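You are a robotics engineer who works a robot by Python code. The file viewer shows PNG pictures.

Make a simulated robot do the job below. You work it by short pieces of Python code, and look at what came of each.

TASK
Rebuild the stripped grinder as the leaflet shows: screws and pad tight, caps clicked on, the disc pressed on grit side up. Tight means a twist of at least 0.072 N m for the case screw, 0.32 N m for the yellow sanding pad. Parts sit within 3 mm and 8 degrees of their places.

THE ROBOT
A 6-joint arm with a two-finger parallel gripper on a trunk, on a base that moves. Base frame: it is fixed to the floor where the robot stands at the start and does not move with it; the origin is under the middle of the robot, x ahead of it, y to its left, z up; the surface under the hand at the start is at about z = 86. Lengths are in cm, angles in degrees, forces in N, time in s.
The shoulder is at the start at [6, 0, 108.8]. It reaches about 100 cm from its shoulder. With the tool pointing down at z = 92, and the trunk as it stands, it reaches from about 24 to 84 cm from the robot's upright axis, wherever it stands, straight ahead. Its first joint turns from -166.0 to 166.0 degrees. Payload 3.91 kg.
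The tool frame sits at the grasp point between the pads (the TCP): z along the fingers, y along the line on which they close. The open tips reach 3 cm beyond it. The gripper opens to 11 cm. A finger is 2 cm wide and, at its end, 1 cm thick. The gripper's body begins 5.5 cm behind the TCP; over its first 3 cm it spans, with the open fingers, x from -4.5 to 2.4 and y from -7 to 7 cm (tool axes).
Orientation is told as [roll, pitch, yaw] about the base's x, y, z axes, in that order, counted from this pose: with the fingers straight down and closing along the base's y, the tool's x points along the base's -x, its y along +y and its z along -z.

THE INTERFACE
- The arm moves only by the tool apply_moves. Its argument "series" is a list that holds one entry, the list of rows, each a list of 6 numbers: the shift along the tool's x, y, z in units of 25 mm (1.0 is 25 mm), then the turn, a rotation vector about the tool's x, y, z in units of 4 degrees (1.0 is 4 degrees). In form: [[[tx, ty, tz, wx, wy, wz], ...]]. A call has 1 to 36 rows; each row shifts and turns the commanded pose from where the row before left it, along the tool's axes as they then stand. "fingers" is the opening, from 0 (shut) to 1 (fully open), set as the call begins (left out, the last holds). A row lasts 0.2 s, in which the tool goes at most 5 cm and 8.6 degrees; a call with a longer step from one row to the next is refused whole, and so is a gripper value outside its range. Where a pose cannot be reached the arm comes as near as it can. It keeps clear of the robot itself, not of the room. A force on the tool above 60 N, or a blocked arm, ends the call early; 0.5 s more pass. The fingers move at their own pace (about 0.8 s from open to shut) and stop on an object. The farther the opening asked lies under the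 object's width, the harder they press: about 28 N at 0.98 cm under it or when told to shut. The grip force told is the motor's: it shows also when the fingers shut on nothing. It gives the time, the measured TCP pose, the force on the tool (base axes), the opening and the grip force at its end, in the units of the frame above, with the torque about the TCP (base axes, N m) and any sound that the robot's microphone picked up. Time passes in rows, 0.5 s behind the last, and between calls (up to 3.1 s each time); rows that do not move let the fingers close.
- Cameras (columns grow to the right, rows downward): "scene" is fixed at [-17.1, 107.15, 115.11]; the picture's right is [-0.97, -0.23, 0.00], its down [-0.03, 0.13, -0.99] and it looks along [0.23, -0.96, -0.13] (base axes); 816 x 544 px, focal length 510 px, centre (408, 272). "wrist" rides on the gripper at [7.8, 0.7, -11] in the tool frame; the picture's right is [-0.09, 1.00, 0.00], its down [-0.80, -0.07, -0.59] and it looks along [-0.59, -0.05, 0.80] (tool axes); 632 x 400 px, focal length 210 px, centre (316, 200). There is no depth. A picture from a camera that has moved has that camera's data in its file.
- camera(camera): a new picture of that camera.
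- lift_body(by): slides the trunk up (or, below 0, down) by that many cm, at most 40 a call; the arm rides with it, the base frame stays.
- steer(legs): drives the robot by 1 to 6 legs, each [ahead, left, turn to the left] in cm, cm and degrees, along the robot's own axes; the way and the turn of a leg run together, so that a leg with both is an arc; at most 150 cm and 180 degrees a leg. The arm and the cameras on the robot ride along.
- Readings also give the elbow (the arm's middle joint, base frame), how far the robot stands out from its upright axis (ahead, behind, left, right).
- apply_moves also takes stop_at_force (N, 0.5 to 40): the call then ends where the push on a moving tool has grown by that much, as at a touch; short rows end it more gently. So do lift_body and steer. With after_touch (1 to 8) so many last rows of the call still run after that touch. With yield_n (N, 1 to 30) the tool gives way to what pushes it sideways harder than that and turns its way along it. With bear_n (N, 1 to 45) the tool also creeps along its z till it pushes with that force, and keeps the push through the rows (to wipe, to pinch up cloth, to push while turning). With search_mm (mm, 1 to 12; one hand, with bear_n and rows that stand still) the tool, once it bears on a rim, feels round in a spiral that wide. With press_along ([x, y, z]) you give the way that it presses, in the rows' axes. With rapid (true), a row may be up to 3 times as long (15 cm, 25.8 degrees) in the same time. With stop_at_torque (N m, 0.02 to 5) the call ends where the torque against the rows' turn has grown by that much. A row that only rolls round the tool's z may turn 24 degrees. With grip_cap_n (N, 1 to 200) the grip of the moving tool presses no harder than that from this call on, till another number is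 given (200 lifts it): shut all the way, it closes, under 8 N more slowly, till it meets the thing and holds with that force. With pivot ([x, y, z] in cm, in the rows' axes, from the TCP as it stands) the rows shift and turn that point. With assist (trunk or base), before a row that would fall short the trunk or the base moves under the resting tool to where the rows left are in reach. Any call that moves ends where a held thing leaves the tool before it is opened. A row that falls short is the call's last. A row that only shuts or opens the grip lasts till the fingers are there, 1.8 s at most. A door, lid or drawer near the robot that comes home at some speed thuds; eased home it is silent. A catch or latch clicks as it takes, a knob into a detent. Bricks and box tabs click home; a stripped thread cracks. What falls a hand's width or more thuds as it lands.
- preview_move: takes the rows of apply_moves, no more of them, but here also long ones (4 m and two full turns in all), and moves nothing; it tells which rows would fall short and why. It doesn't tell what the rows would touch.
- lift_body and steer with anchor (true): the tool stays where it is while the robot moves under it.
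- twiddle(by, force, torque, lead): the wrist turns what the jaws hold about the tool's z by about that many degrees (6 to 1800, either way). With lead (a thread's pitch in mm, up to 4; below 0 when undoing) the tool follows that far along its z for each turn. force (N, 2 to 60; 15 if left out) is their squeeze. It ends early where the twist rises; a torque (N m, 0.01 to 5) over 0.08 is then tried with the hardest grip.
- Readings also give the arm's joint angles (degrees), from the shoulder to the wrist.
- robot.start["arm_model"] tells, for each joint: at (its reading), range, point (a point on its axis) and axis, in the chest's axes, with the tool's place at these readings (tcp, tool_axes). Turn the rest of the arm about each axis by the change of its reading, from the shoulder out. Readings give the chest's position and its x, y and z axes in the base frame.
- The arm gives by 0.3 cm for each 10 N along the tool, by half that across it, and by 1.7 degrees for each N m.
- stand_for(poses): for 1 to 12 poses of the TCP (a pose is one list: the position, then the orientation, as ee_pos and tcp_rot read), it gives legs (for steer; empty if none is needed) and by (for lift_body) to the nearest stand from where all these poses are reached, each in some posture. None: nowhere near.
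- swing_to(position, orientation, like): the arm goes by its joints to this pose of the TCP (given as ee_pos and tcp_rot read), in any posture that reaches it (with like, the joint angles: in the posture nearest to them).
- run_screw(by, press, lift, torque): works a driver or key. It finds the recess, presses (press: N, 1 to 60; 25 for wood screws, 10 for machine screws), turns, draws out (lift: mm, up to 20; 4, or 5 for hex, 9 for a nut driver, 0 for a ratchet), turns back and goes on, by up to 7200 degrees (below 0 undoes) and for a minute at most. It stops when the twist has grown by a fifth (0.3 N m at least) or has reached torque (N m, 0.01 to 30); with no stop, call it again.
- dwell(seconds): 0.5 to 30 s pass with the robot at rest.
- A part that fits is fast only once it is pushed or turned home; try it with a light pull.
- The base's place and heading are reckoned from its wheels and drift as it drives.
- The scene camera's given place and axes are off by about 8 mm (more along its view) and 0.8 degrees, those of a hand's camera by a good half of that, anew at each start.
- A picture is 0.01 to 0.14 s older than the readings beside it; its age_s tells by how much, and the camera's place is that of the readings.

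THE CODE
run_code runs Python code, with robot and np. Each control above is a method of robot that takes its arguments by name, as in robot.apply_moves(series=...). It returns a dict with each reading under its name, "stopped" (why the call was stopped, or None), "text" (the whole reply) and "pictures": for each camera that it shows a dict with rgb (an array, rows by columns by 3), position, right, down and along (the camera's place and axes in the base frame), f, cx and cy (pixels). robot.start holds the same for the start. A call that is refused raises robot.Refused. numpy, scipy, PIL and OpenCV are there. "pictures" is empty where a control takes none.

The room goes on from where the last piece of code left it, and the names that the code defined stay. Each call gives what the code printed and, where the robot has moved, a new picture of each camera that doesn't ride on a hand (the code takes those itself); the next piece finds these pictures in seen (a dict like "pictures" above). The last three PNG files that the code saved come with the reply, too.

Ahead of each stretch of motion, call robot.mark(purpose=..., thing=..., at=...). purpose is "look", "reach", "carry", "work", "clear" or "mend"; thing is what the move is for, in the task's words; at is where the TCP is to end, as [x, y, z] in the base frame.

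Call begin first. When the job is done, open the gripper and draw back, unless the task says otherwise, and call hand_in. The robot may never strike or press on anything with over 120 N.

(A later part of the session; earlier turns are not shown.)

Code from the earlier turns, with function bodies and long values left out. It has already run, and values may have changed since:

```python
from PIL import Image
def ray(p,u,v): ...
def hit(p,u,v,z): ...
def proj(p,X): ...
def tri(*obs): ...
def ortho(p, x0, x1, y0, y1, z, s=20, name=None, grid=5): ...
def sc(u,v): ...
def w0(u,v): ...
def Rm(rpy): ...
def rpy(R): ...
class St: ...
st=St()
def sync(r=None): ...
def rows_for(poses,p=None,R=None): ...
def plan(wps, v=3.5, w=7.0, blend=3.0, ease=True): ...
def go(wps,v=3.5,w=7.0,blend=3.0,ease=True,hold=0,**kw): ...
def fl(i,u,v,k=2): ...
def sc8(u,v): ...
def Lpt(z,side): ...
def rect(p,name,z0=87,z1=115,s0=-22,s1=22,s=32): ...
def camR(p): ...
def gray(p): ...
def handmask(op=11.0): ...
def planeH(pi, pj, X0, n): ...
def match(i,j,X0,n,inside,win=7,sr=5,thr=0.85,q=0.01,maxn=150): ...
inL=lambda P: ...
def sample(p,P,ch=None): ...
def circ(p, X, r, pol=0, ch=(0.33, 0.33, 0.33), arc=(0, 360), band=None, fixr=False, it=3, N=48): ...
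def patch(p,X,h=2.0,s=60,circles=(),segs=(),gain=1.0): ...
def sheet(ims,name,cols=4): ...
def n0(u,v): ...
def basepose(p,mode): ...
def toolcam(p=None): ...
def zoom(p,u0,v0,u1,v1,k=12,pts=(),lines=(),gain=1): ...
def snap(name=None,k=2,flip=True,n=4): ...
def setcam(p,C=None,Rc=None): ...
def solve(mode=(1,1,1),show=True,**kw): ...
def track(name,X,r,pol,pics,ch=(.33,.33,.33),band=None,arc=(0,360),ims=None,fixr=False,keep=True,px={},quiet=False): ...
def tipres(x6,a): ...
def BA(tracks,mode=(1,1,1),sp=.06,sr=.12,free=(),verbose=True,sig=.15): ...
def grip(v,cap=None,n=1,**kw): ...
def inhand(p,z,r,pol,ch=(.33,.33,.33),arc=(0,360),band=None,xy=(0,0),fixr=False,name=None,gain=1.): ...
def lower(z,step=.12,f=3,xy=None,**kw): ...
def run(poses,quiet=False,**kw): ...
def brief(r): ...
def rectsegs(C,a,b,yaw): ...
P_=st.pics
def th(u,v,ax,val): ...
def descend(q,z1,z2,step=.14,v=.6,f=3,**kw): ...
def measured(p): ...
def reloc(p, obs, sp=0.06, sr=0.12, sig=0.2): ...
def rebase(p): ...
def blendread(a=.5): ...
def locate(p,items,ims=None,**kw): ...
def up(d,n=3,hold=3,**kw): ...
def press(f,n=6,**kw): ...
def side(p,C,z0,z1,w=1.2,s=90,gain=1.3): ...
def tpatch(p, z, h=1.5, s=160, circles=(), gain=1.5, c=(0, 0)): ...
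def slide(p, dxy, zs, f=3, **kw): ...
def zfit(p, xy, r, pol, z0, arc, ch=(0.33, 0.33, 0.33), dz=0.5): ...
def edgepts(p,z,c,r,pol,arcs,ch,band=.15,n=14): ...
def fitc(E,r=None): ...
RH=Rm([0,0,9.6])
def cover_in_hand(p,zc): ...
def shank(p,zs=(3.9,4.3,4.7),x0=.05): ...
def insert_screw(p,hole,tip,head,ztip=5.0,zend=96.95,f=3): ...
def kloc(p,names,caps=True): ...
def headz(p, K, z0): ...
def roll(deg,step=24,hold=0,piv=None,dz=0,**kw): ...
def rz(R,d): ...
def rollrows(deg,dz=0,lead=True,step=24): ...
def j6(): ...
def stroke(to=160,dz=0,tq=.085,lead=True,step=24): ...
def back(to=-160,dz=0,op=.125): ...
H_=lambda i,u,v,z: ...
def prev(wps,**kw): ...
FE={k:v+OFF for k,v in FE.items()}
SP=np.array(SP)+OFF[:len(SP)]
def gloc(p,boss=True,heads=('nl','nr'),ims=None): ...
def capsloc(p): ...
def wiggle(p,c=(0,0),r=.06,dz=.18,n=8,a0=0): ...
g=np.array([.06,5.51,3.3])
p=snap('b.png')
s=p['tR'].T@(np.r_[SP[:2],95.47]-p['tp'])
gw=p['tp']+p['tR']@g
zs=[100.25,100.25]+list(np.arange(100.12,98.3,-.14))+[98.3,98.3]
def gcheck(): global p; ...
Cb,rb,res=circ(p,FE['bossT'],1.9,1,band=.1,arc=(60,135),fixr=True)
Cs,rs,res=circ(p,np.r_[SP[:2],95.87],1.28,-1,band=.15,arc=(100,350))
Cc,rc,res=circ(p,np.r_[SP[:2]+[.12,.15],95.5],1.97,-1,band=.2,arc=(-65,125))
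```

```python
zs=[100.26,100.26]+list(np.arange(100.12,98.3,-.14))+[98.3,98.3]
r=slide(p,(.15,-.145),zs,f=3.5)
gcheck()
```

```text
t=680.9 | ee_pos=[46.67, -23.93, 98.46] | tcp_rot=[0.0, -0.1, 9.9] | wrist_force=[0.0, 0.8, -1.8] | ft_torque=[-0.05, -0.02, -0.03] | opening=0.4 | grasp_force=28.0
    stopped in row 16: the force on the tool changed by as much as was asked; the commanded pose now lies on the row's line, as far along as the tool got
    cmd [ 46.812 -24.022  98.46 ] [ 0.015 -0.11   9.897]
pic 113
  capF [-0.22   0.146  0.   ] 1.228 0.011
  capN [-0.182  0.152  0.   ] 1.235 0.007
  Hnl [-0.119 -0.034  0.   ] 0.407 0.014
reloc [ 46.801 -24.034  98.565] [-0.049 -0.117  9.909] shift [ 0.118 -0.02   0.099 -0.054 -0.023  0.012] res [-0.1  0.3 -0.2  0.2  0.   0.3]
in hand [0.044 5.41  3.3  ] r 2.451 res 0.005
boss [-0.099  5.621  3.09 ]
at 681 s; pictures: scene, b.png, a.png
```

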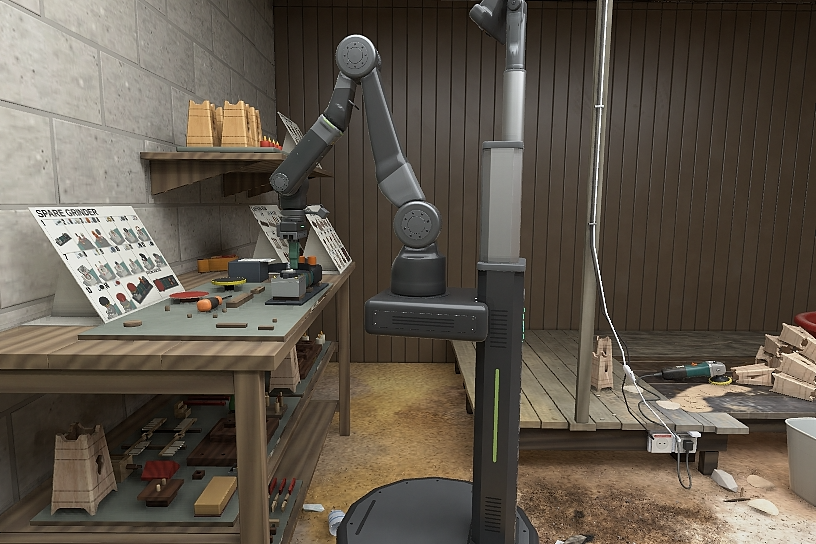

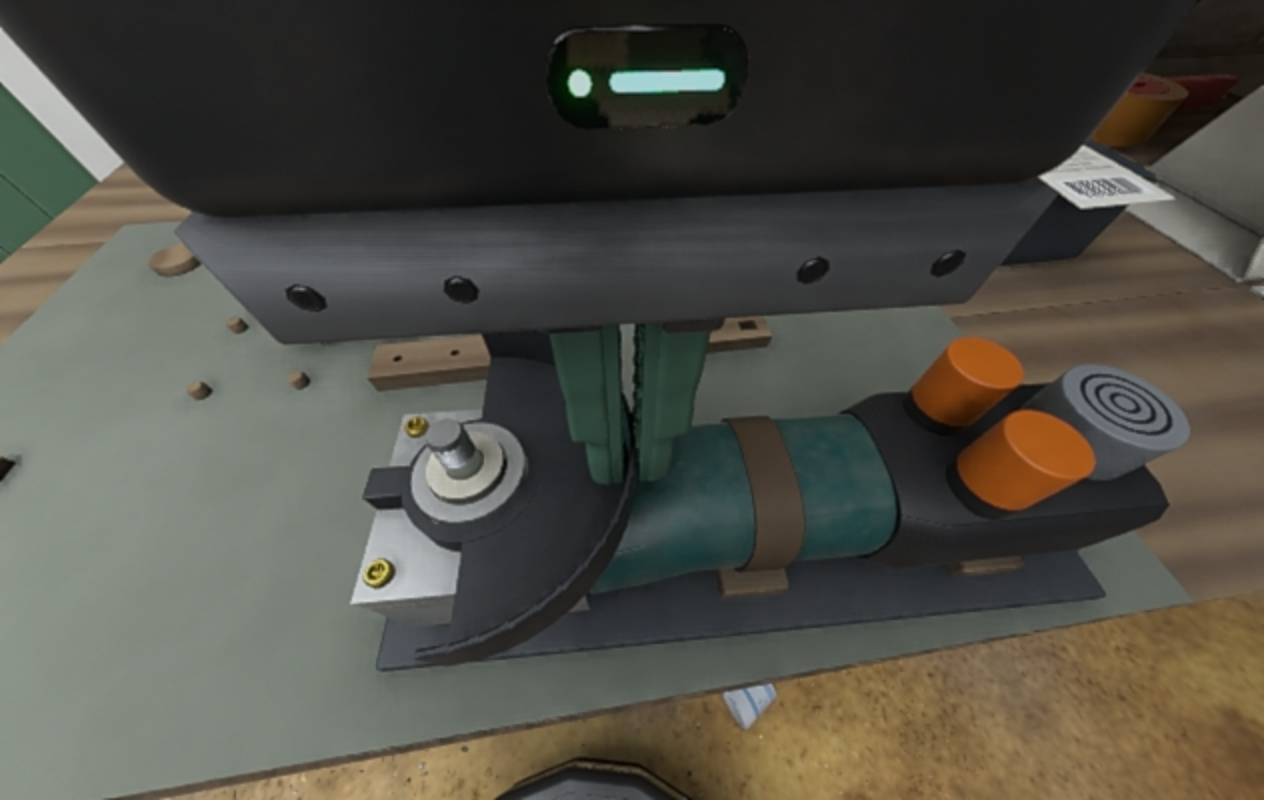

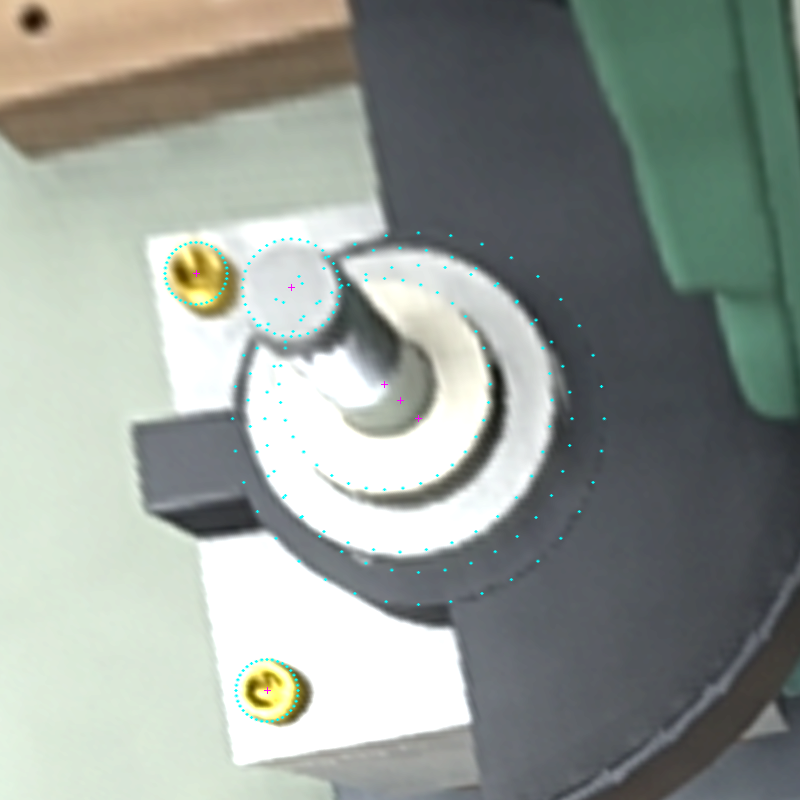

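```python
robot.mark(purpose='clear',thing='guard',at=[46.8,-24.0,102.5])
r=grip(.22,n=2)
p=snap('b.png')
locate(p,[(n,1.24,-1,dict(ch=(.3,1,0))) for n in('capF','capN')]+[('Hnl',.425,1,dict(ch=(-.5,-.5,1),band=.15))])
Gc=np.r_[SP[:2],95.06]
Image.fromarray(patch(p,Gc,h=7,s=60,gain=1.8,circles=[(FE['bossT'],1.9),(Gc,2.38),(Gc+[0,0,2],5.6),(Gc,5.5)],segs=[(Gc+RH@[-5.6,0,0],Gc+RH@[5.6,0,0])])).save('a.png')
```

```text
t=682.0 | ee_pos=[46.83, -24.04, 98.55] | tcp_rot=[0.0, -0.1, 9.9] | wrist_force=[0.1, -0.3, -1.0] | ft_torque=[-0.02, 0.0, 0.02] | opening=2.37 | grasp_force=0.1
    mean force: [0.05, -0.16, 0.18]
pic 114
  capF [-0.053 -0.037  0.   ] 1.238 0.013
  capN [-0.034 -0.033  0.   ] 1.246 0.01
  Hnl [-0.018 -0.083  0.   ] 0.413 0.016
reloc [ 46.81  -23.976  98.564] [ 0.014 -0.078  9.93 ] shift [0.019 0.061 0.01  0.022 0.003 0.023] res [ 0.2  0.2 -0.  -0.1  0.2  0.1]
at 682 s; pictures: scene, b.png, a.png
```

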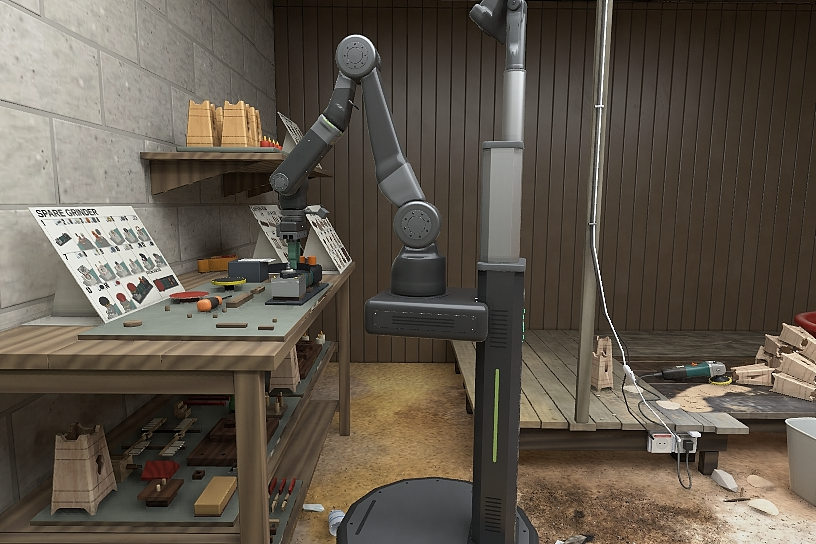

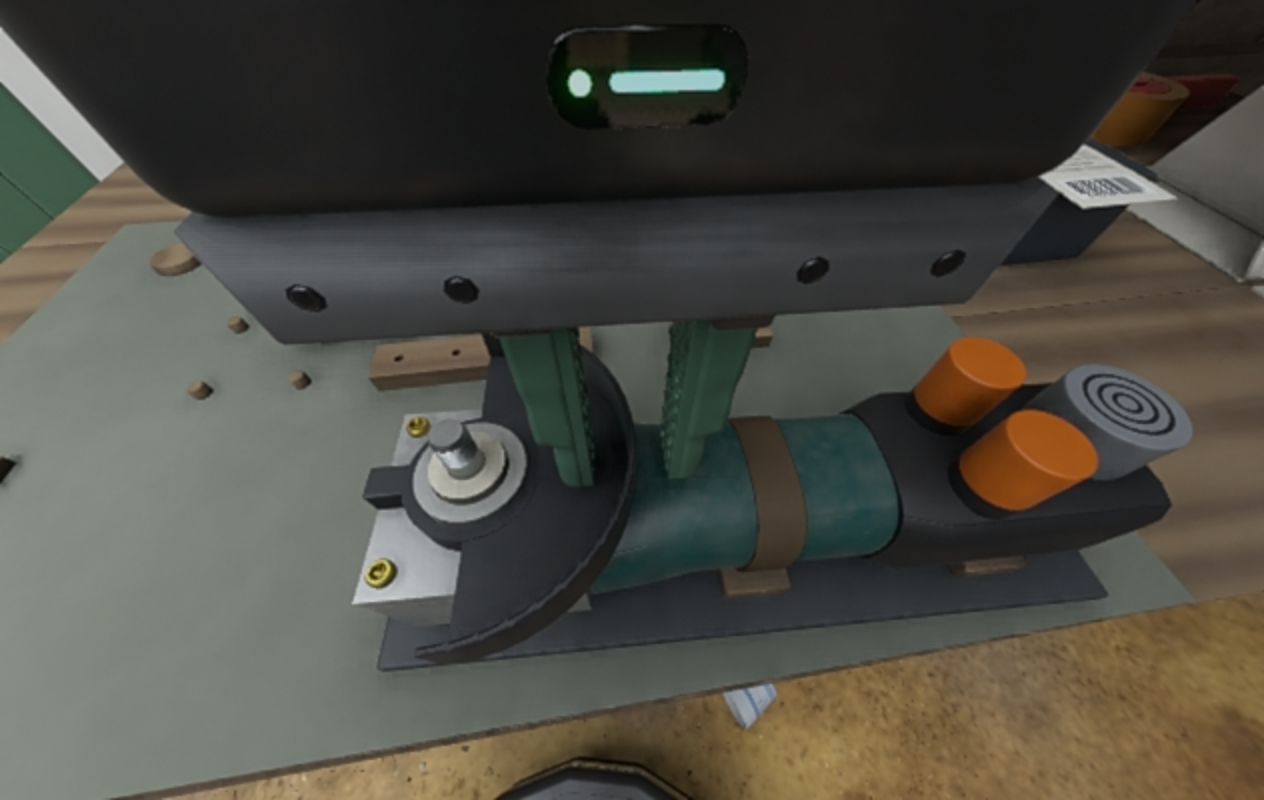

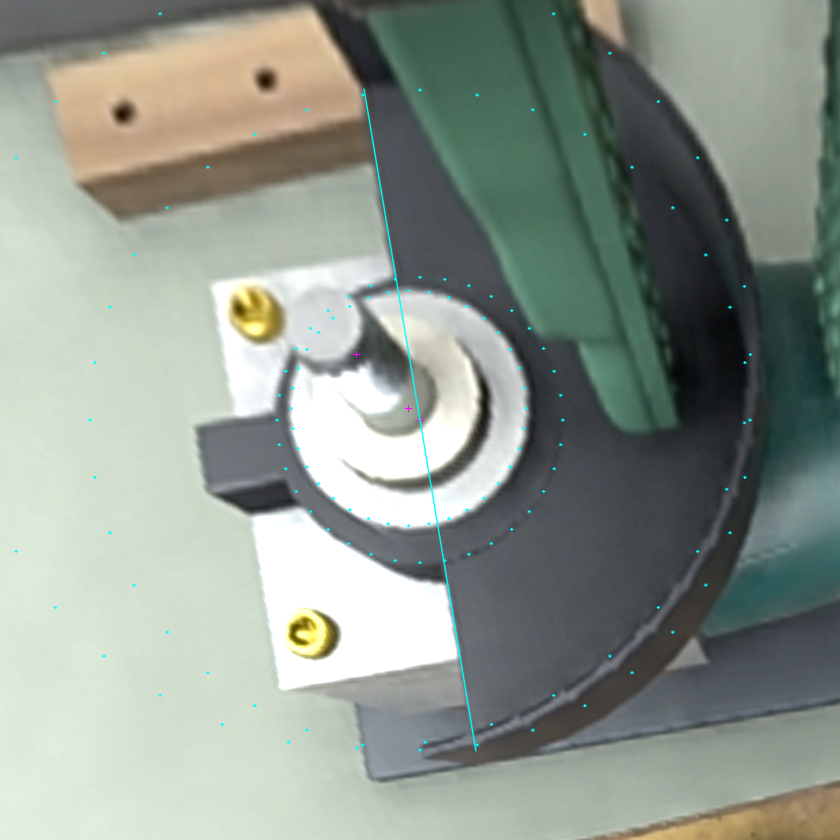

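```python
rebase(p); q=st.p.copy()
F=np.array([79.05,-38.75])
robot.mark(purpose='reach',thing='flange',at=[F[0],F[1],90.35])
r=run(plan([([q[0],q[1],102.5],RH),([74,-36.5,98.5],RH),([F[0],F[1],96],RH),([F[0],F[1],92.6],RH)],v=4,blend=2)[:3],quiet=True) if False else None
go([([q[0],q[1],102.5],RH),([74,-36.5,98.5],RH),([F[0],F[1],96],RH),([F[0],F[1],92.6],RH)],v=4,blend=2,fingers=.37)
p=snap('b.png')
for z in(87.7,87.85,88.0):
    C,rr,res=circ(p,[F[0],F[1],z],1.47,1,band=.3,arc=(-90,90)); C2,r2,res2=circ(p,C,.62,-1,band=.2,arc=(100,260)); C3,r3,_=circ(P_[97],[F[0],F[1],z],1.47,1,band=.3);print(z,C,rr,res,C2,r2,C3,r3)
C,rr,res=circ(p,[F[0],F[1],87.85],1.47,1,band=.3,arc=(-90,90))
Image.fromarray(patch(p,C,h=2.4,s=130,circles=[(C,rr),(C,.63),(np.r_[C[:2],87.15],rr),(np.r_[C[:2],87.15],.63)],gain=2.4)).save('a.png')
```

```text
t=685.0 | ee_pos=[79.11, -38.91, 92.41] | tcp_rot=[0.1, 0.0, 9.4] | wrist_force=[0.6, 0.2, -0.3] | ft_torque=[0.03, -0.01, 0.0] | opening=4.11 | grasp_force=0.0
    cmd [ 79.05 -38.75  92.6 ] [0.  0.  9.6]
pic 115
87.7 [ 79.192 -38.677  87.7  ] 1.4946833701566338 0.0066978217676580045 [ 79.099 -38.811  87.7  ] 0.495789782104347 [ 79.086 -38.779  87.7  ] 1.525078039387158
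87.85 [ 79.12  -38.684  87.85 ] 1.4789808479067328 0.006901199192340139 [ 79.023 -38.82   87.85 ] 0.48820558863001584 [ 79.055 -38.764  87.85 ] 1.511712780049184
88.0 [ 79.044 -38.692  88.   ] 1.4645752443920834 0.00663885980669362 [ 78.951 -38.826  88.   ] 0.4846342959695046 [ 79.027 -38.749  88.   ] 1.4967139467127275
at 685 s; pictures: scene, b.png, a.png
```

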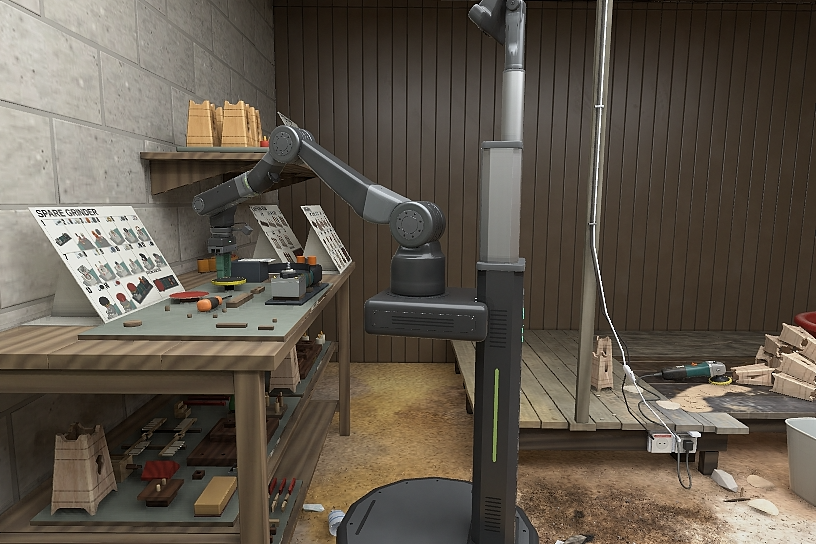

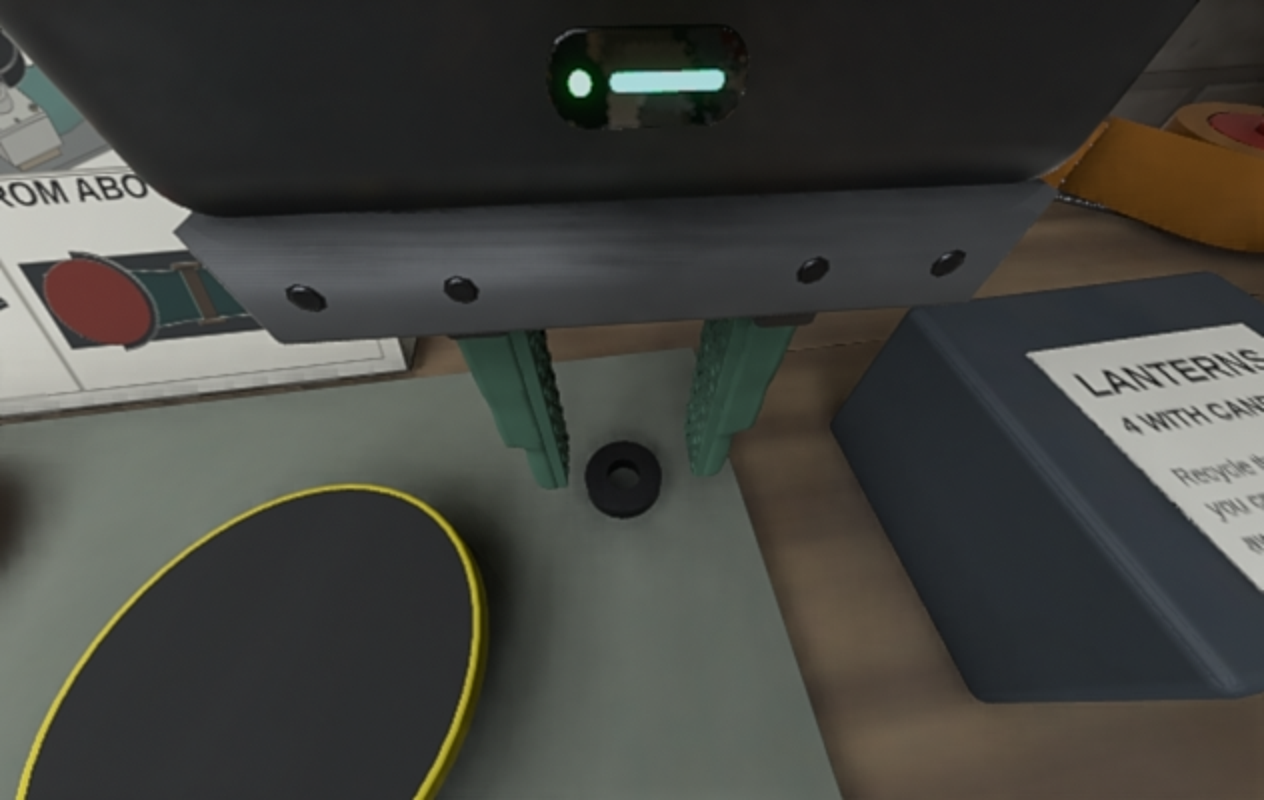

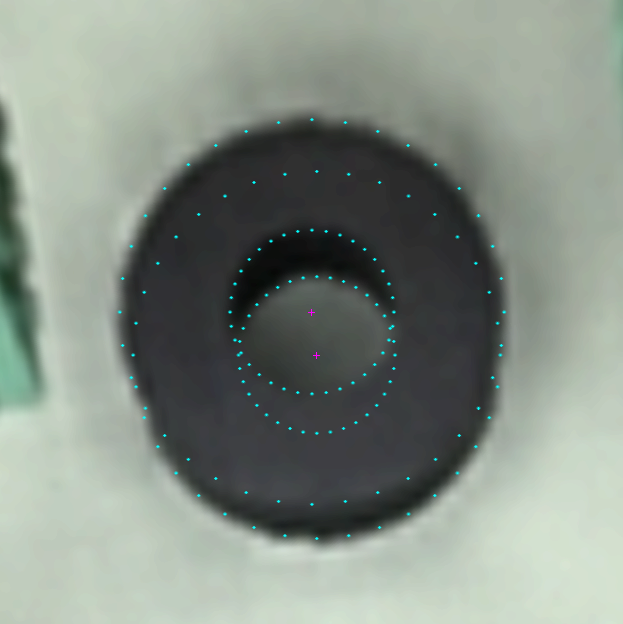

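```python
o=p['tR'].T@(C-p['tp']); print(o)
r=slide(p,o[:2],[91.9,91.2,90.65,90.45,90.45],f=4)
r=grip(0)
robot.mark(purpose='carry',thing='flange',at=[SP[0],SP[1],99.15])
q=st.p.copy()
go([([q[0],q[1],97],RH),([60,-25,104],RH),([SP[0],SP[1],104],RH),([SP[0],SP[1],101.8],RH)],v=4,blend=3)
p=snap('b.png')
def hloc(p): return locate(p,[(n,1.24,-1,dict(ch=(.3,1,0))) for n in('capF','capN')]+[('bossT',1.9,-1,dict(arc=(140,240),fixr=True,band=.15)),('Hnl',.425,1,dict(ch=(-.5,-.5,1),band=.15))])
hloc(p)
b=inhand(p,2.6,1.48,1,band=.2,arc=(-70,70))
s=p['tR'].T@(np.r_[SP[:2],96.75]-p['tp']); print('spindle',s)
Image.fromarray(tpatch(p,2.6,h=2.2,s=130,circles=[(b,1.48),(b,.63),(b+[0,0,.7],1.48),(b+[0,0,.7],.63)],gain=2.4)).save('a.png')
```

```text
[-0.136  0.208  4.62 ]
t=686.3 | ee_pos=[79.04, -38.78, 90.56] | tcp_rot=[0.0, 0.0, 9.4] | wrist_force=[0.4, -0.2, 0.0] | ft_torque=[0.01, -0.01, 0.0] | opening=4.11 | grasp_force=0.0
    cmd [ 79.12  -38.688  90.45 ] [ 0.043 -0.001  9.453]
t=687.1 | ee_pos=[79.13, -38.73, 90.42] | tcp_rot=[0.1, 0.0, 9.4] | wrist_force=[0.3, 0.0, -0.7] | ft_torque=[0.02, -0.02, -0.02] | opening=2.9 | grasp_force=27.7
    mean force: [-0.06, 0.01, 0.34]
t=690.5 | ee_pos=[46.01, -18.34, 101.87] | tcp_rot=[0.0, 0.1, 9.4] | wrist_force=[-1.0, -0.4, -1.9] | ft_torque=[-0.04, 0.02, -0.03] | opening=2.9 | grasp_force=28.1
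    cmd [ 45.938 -18.481 101.8  ] [0.  0.  9.6]
pic 116
  capF [-0.027 -0.068  0.   ] 1.245 0.013
  capN [-0.017 -0.066  0.   ] 1.255 0.012
  bossT [-0.048 -0.1    0.   ] 1.9 0.005
  Hnl [-0.034 -0.088  0.   ] 0.409 0.005
reloc [ 45.971 -18.326 101.88 ] [0.015 0.077 9.392] shift [ 0.028  0.063  0.007  0.032 -0.01  -0.001] res [ 0.2  0.1 -0.1 -0.1  0.5  0.4 -0.1 -0. ]
in hand [-0.015 -0.006  2.6  ] r 1.48 res 0.005
spindle [ 0.051 -0.149  5.13 ]
at 690 s; pictures: scene, b.png, a.png
```

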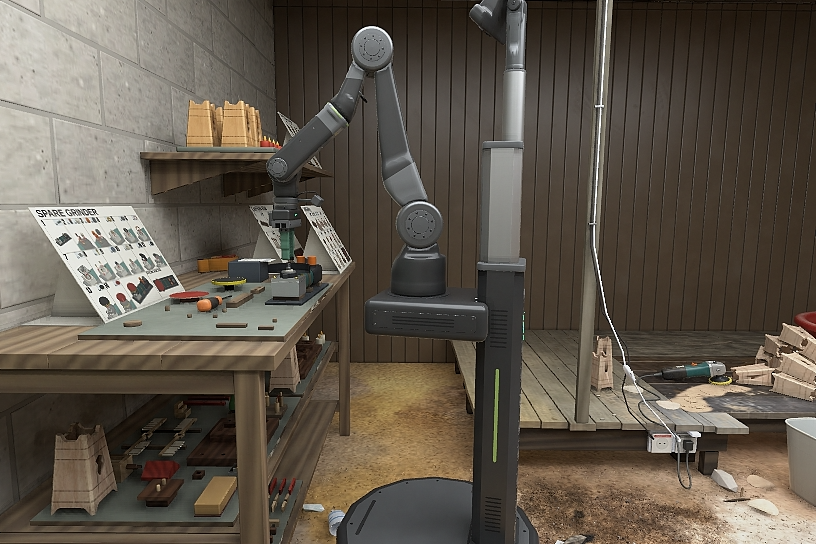

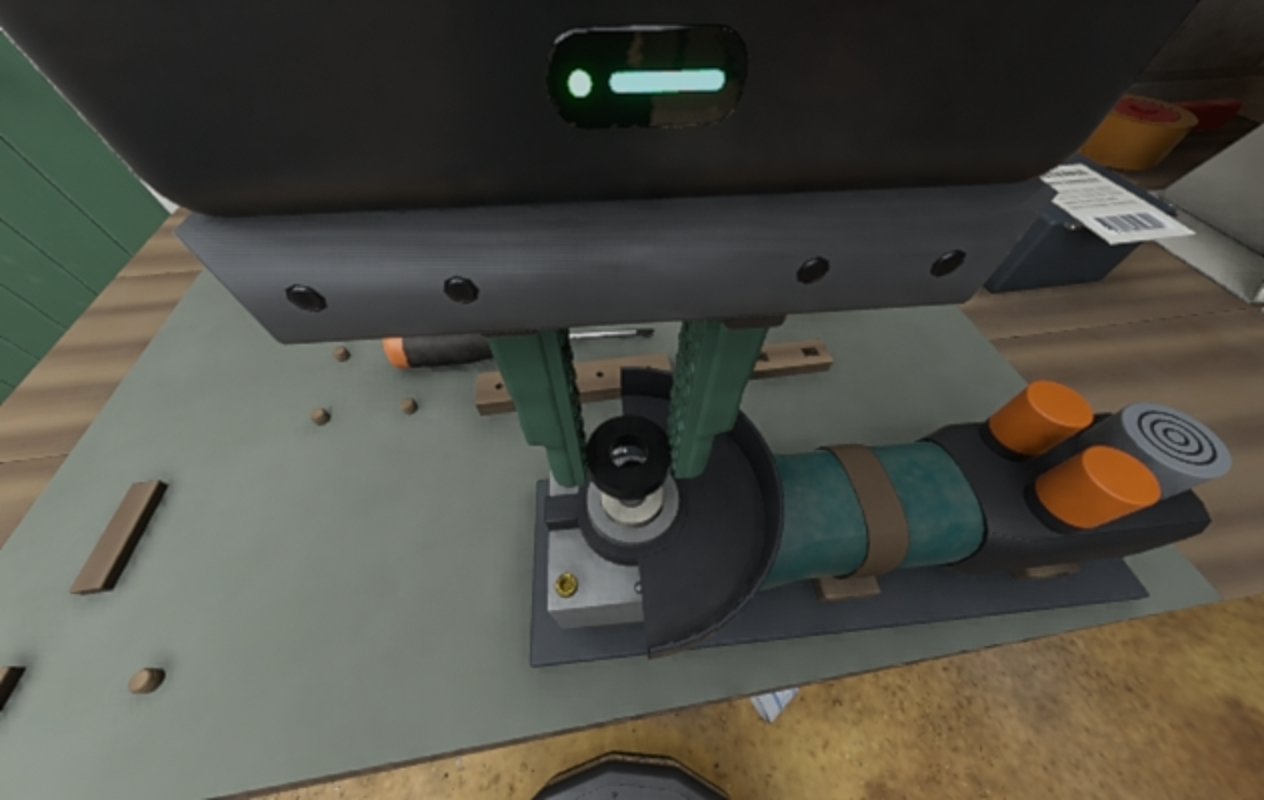

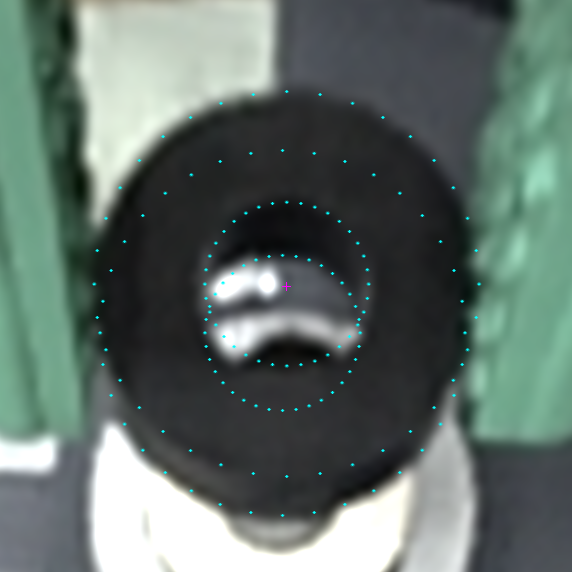

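```python
zs=[101.6,101.35]+list(np.arange(101.15,99.05,-.16))+[99.05,99.05]
r=slide(p,(.03,-.175),zs,f=3.5)
p=snap('b.png'); hloc(p)
b=inhand(p,2.6,1.48,1,band=.2,arc=(-70,70))
s=p['tR'].T@(np.r_[SP[:2],97.86]-p['tp']); print('spindle',s)
Image.fromarray(tpatch(p,2.6,h=2.2,s=130,circles=[(b,1.48),(b,.63),(s,.5)],gain=2.4)).save('a.png')
```

```text
t=693.5 | ee_pos=[45.96, -18.58, 100.05] | tcp_rot=[0.1, 0.0, 9.4] | wrist_force=[1.5, 1.8, 1.7] | ft_torque=[0.03, -0.01, 0.0] | opening=2.9 | grasp_force=28.0
    stopped in row 13: the force on the tool changed by as much as was asked; the commanded pose now lies on the row's line, as far along as the tool got
    cmd [ 45.97  -18.504 100.05 ] [0.015 0.077 9.392]
pic 117
  capF [ 0.031 -0.095  0.   ] 1.255 0.013
  capN [ 0.015 -0.103  0.   ] 1.259 0.013
  bossT [-0.013 -0.034  0.   ] 1.9 0.005
  Hnl [-0.018 -0.012  0.   ] 0.412 0.008
reloc [ 45.939 -18.546  99.986] [0.137 0.006 9.387] shift [ 0.035  0.034 -0.025  0.049 -0.008  0.004] res [-0.  -0.1  0.2 -0.   0.4  0.2 -0.3  0.1]
in hand [-0.011 -0.012  2.6  ] r 1.487 res 0.004
spindle [-0.009  0.06   2.126]
at 693 s; pictures: scene, b.png, a.png
```

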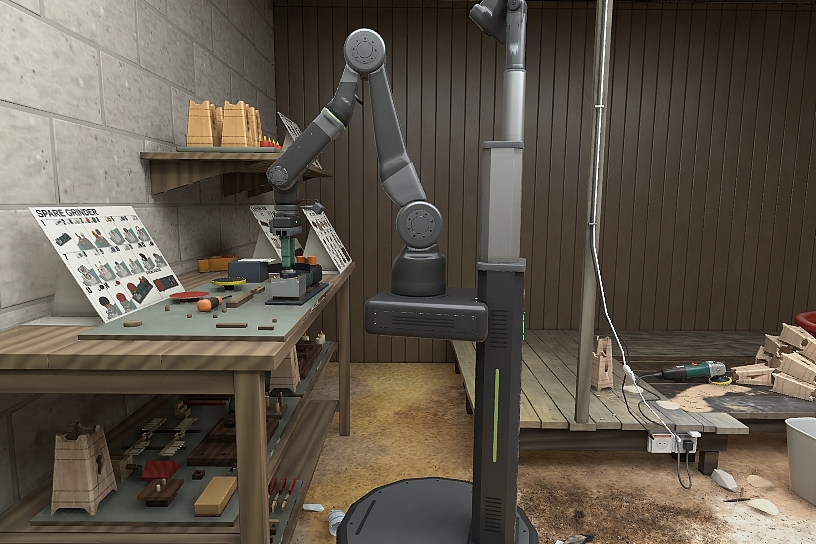

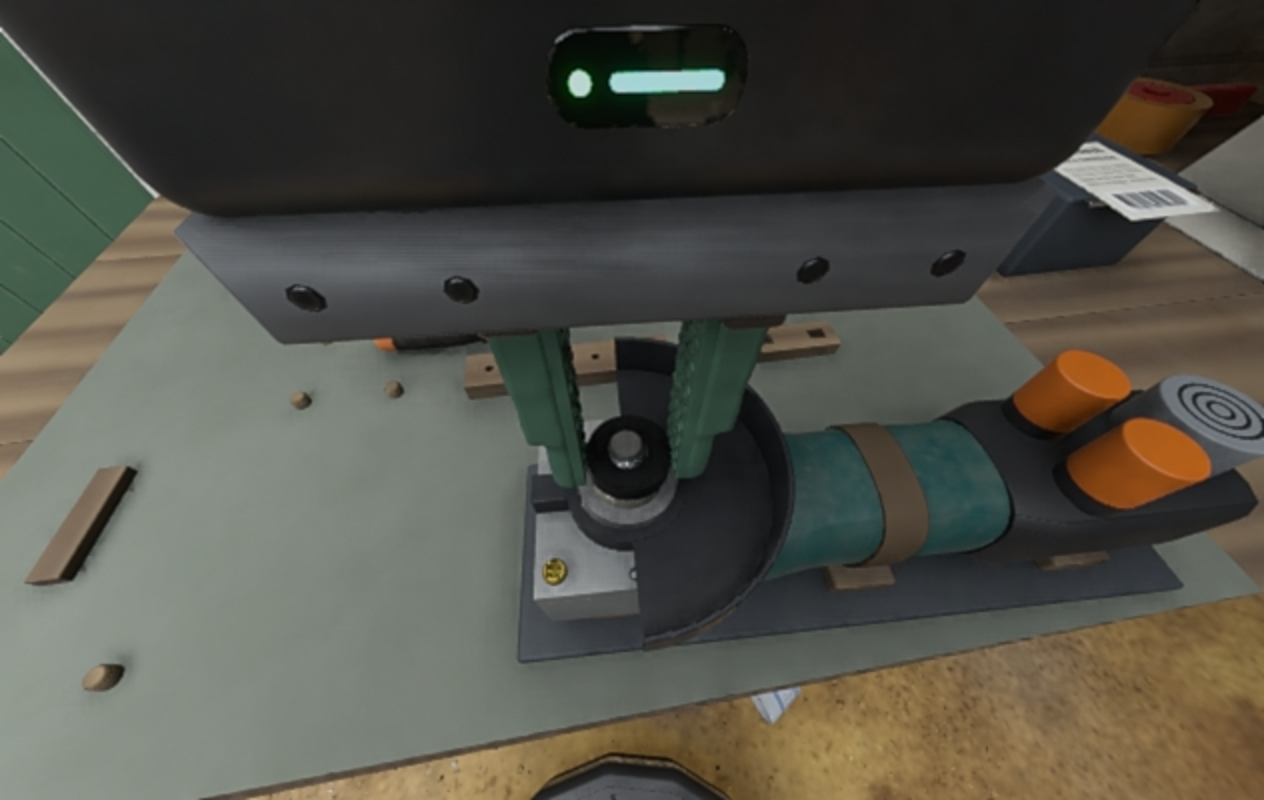

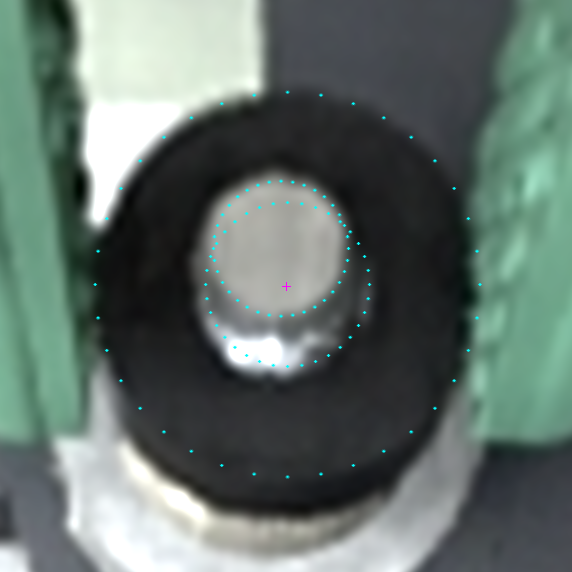

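```python
r=wiggle(p,(.02,.06),r=.045,n=6)
import re
fz=r['mean_force'][2] if 'mean_force' in r else float(re.search(r'mean force: \[(.*?)\]',r['text']).group(1).split(',')[2]); print(fz)
if fz<2:
    q=st.p.copy()
    r=run([(np.array([q[0],q[1],z]),st.R) for z in list(np.arange(q[2]-.14,99.0,-.15))+[99.0,99.0]],stop_at_force=4)
p=snap('b.png'); hloc(p)
```

```text
t=695.9 | ee_pos=[45.95, -18.58, 100.05] | tcp_rot=[0.1, -0.1, 9.4] | wrist_force=[0.6, 0.6, 6.9] | ft_torque=[0.03, -0.06, -0.01] | opening=2.9 | grasp_force=27.6
    mean force: [0.66, 0.1, 6.19]
    cmd [ 45.91  -18.491  99.706] [0.137 0.006 9.387]
6.19
pic 118
  capF [-0.112  0.076  0.   ] 1.242 0.014
  capN [-0.09   0.079  0.   ] 1.245 0.01
  bossT [-0.07 -0.03  0.  ] 1.9 0.004
  Hnl [-0.059 -0.02   0.   ] 0.408 0.006
reloc [ 45.927 -18.543  99.965] [ 0.107 -0.089  9.406] shift [ 0.042  0.032  0.014 -0.005 -0.014  0.019] res [ 0.1  0.1 -0.   0.   0.4  0.  -0.2  0.2]
at 696 s; pictures: scene, b.png
```

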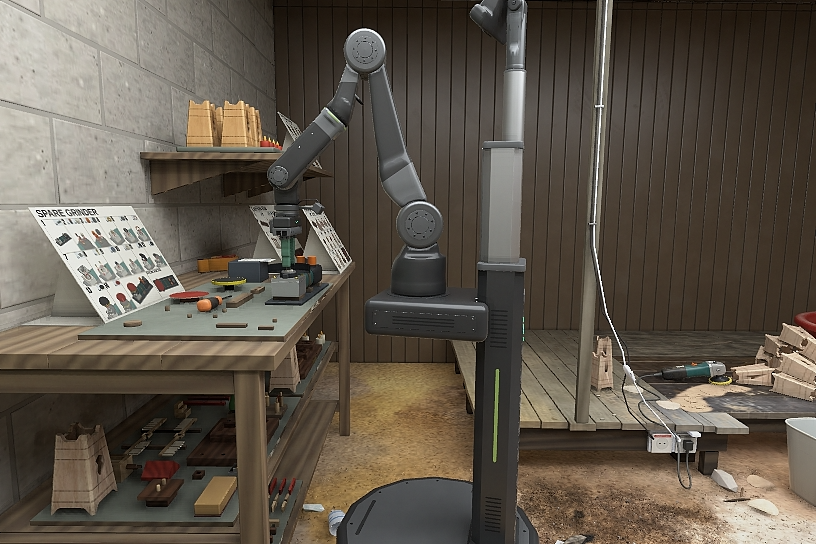

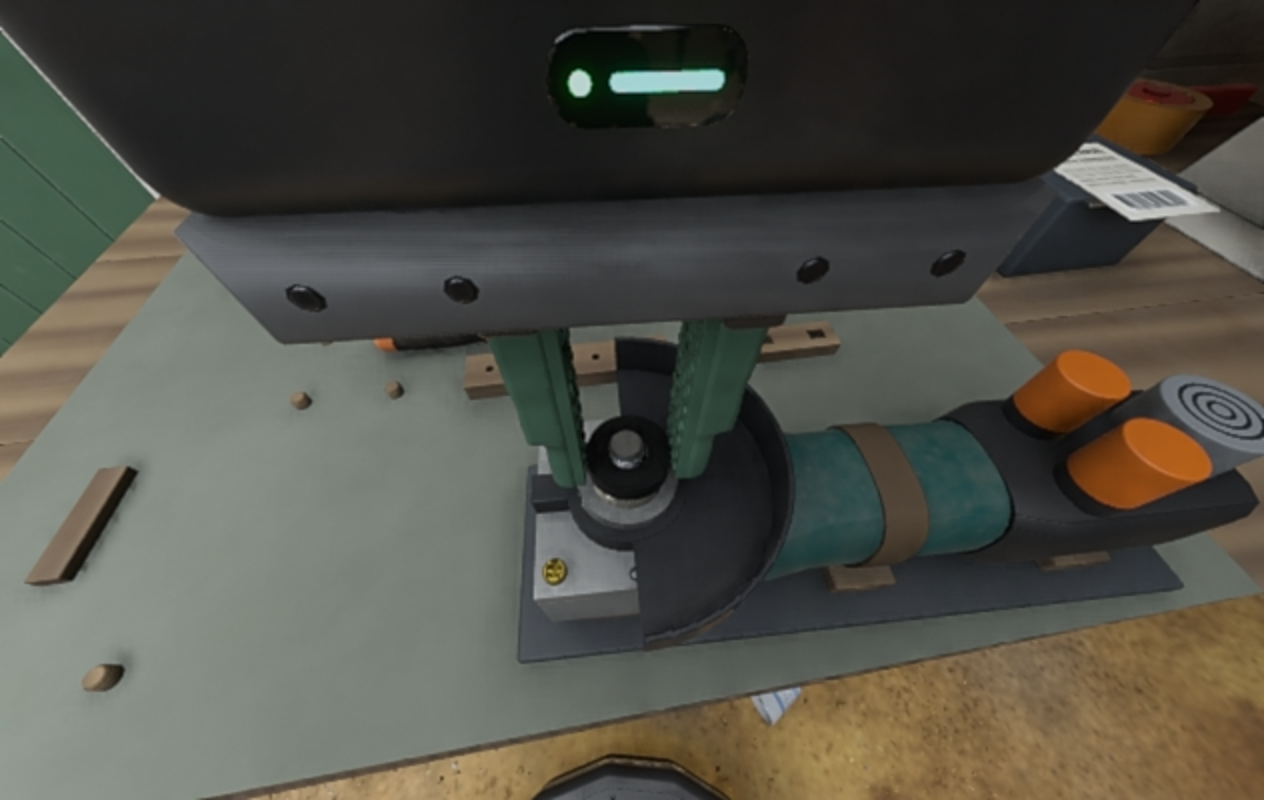

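```python
s=p['tR'].T@(np.r_[SP[:2],97.86]-p['tp']); print('spindle',s); s2=inhand(p,s[2],.52,-1,band=.1,xy=s[:2],arc=(-100,100))
rebase(p); q0=st.p.copy(); st.p[2]=99.69; R_=st.R.copy()
q=q0+R_@np.array([.005,.08,0])
ps=[(np.array([q0[0],q0[1],100.08]),R_),(np.array([q[0],q[1],100.14]),R_),(np.array([q[0],q[1],100.14]),R_)]
r=run(ps,quiet=True)
r=run([(np.array([q[0],q[1],z]),R_) for z in list(np.arange(100.02,99.0,-.14))+[99.0,99.0]],stop_at_force=4)
p=snap('b.png'); hloc(p)
s=p['tR'].T@(np.r_[SP[:2],97.86]-p['tp']); print('spindle',s); s2=inhand(p,s[2],.52,-1,band=.1,xy=s[:2],arc=(-100,100))
```

```text
spindle [-0.017  0.055  2.105]
in hand [-0.     0.096  2.105] r 0.533 res 0.006
t=698.1 | ee_pos=[45.91, -18.5, 100.01] | tcp_rot=[0.0, 0.0, 9.4] | wrist_force=[0.1, 0.6, 0.1] | ft_torque=[-0.01, -0.01, 0.0] | opening=2.9 | grasp_force=28.4
    stopped in row 4: the force on the tool changed by as much as was asked; the commanded pose now lies on the row's line, as far along as the tool got
    cmd [ 45.909 -18.465 100.01 ] [ 0.107 -0.089  9.406]
pic 119
  capF [-0.036 -0.     0.   ] 1.249 0.013
  capN [-0.041  0.006  0.   ] 1.255 0.009
  bossT [-0.042 -0.02   0.   ] 1.9 0.005
  Hnl [-0.03  -0.013  0.   ] 0.414 0.009
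reloc [ 45.894 -18.498 100.018] [ 0.062 -0.005  9.397] shift [ 0.039  0.024  0.012  0.011 -0.009  0.009] res [ 0.  -0.1  0.   0.1  0.2  0.3 -0.1 -0. ]
spindle [-0.046  0.007  2.158]
in hand [-0.047  0.056  2.158] r 0.526 res 0.006
at 698 s; pictures: scene, b.png
```

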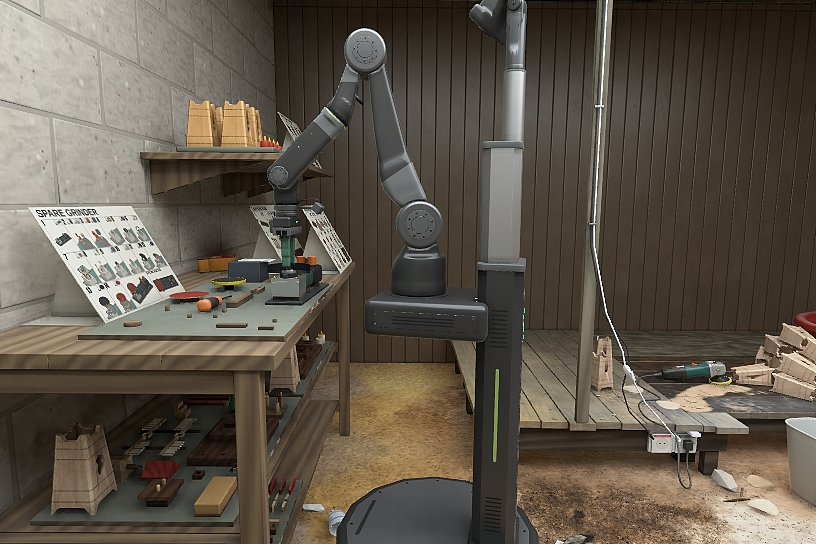

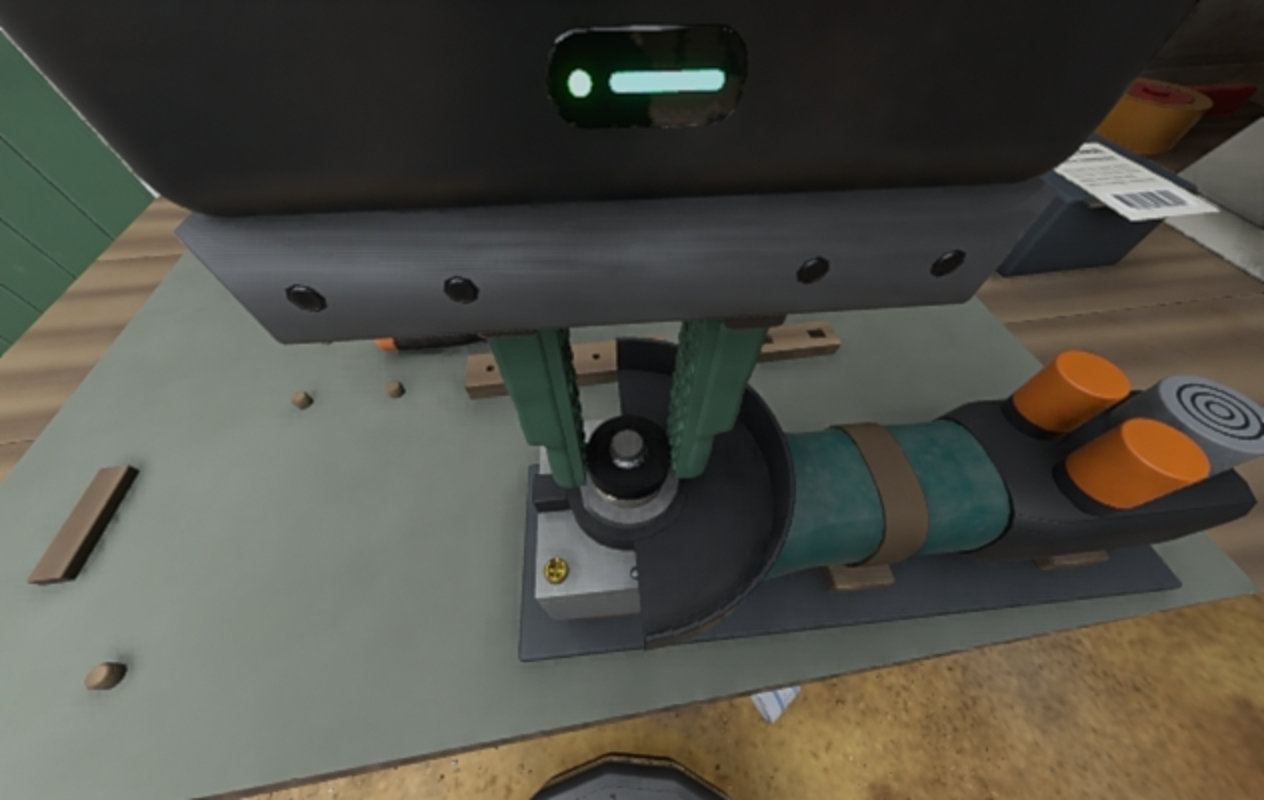

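```python
ims=[]
for i in(116,118,119):
    q_=P_[i]; ims.append(tpatch(q_,2.6,h=1.7,s=140,circles=[(np.array([0,0.02,2.6]),1.48),(np.array([0,0.02,2.6]),.63),(np.array([0,0.02,3.3]),1.48)],gain=3.5))
sheet(ims,'a.png',cols=3)
for i in(116,119):
    a=inhand(P_[i],2.6,1.48,1,band=.15,arc=(-75,75)); a=inhand(P_[i],3.3,1.48,1,band=.15,arc=(110,250))
a=inhand(P_[116],3.3,.63,-1,band=.12,arc=(-60,60),fixr=True); a=inhand(P_[116],2.6,.63,-1,band=.12,arc=(90,270),fixr=True)
```

```text
in hand [-0.02  -0.006  2.6  ] r 1.477 res 0.006
in hand [0.043 0.021 3.3  ] r 1.472 res 0.006
in hand [-0.03  -0.008  2.6  ] r 1.471 res 0.004
in hand [0.012 0.012 3.3  ] r 1.497 res 0.006
in hand [-0.005  0.043  3.3  ] r 0.63 res 0.007
in hand [0.086 0.003 2.6  ] r 0.63 res 0.005
at 698 s; pictures: a.png
```

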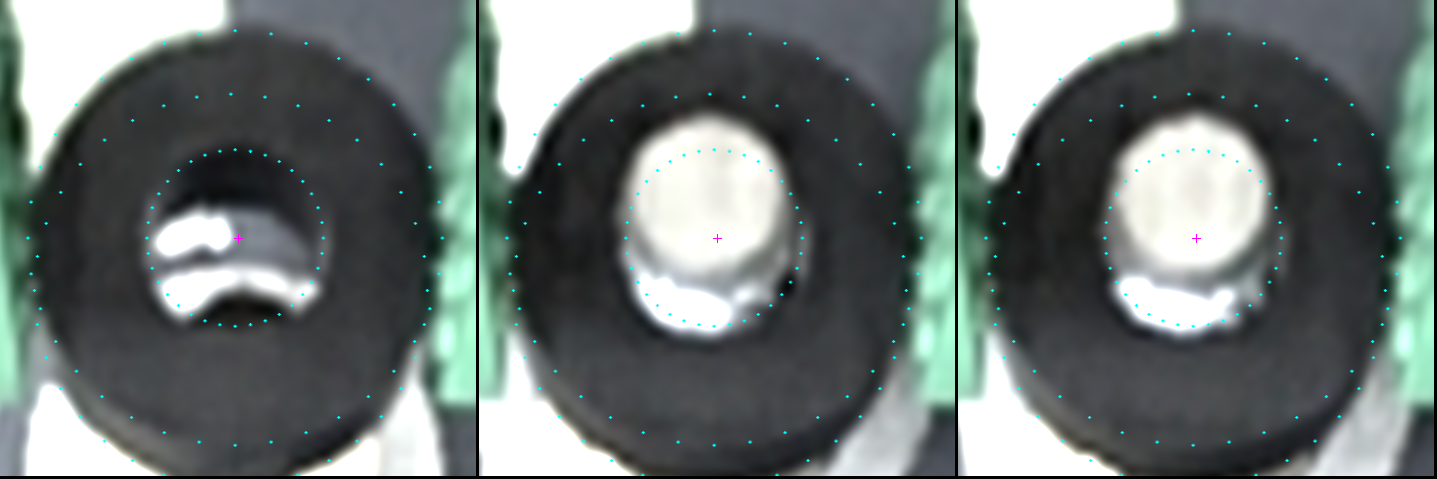

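```python
zs=[100.12,100.14]+list(np.arange(100.02,99.0,-.14))+[99.0,99.0]
r=slide(p,(-.06,.04),zs,f=4)
p=snap('b.png'); hloc(p)
s=p['tR'].T@(np.r_[SP[:2],97.86]-p['tp']); print('spindle',s); s2=inhand(p,s[2],.52,-1,band=.1,xy=s[:2],arc=(-100,100))
```

```text
t=699.6 | ee_pos=[46.07, -18.36, 100.03] | tcp_rot=[0.0, 0.0, 9.4] | wrist_force=[0.9, -1.5, 1.4] | ft_torque=[-0.05, -0.03, 0.02] | opening=2.9 | grasp_force=28.2
    stopped in row 5: the force on the tool changed by as much as was asked; the commanded pose now lies on the row's line, as far along as the tool got
    cmd [ 45.946 -18.448 100.03 ] [ 0.062 -0.005  9.397]
pic 120
  capF [ 0.004 -0.109  0.   ] 1.255 0.012
  capN [-0.009 -0.102  0.   ] 1.256 0.012
  bossT [-0.021 -0.067  0.   ] 1.9 0.008
  Hnl [-0.015 -0.047  0.   ] 0.421 0.01
reloc [ 45.98  -18.371  99.971] [ 0.026 -0.026  9.385] shift [ 0.022  0.049 -0.016  0.039  0.002  0.025] res [ 0.2 -0.1 -0.   0.   0.4  0.3 -0.2 -0.1]
spindle [ 0.061 -0.103  2.111]
in hand [ 0.052 -0.063  2.111] r 0.52 res 0.005
at 700 s; pictures: scene, b.png
```

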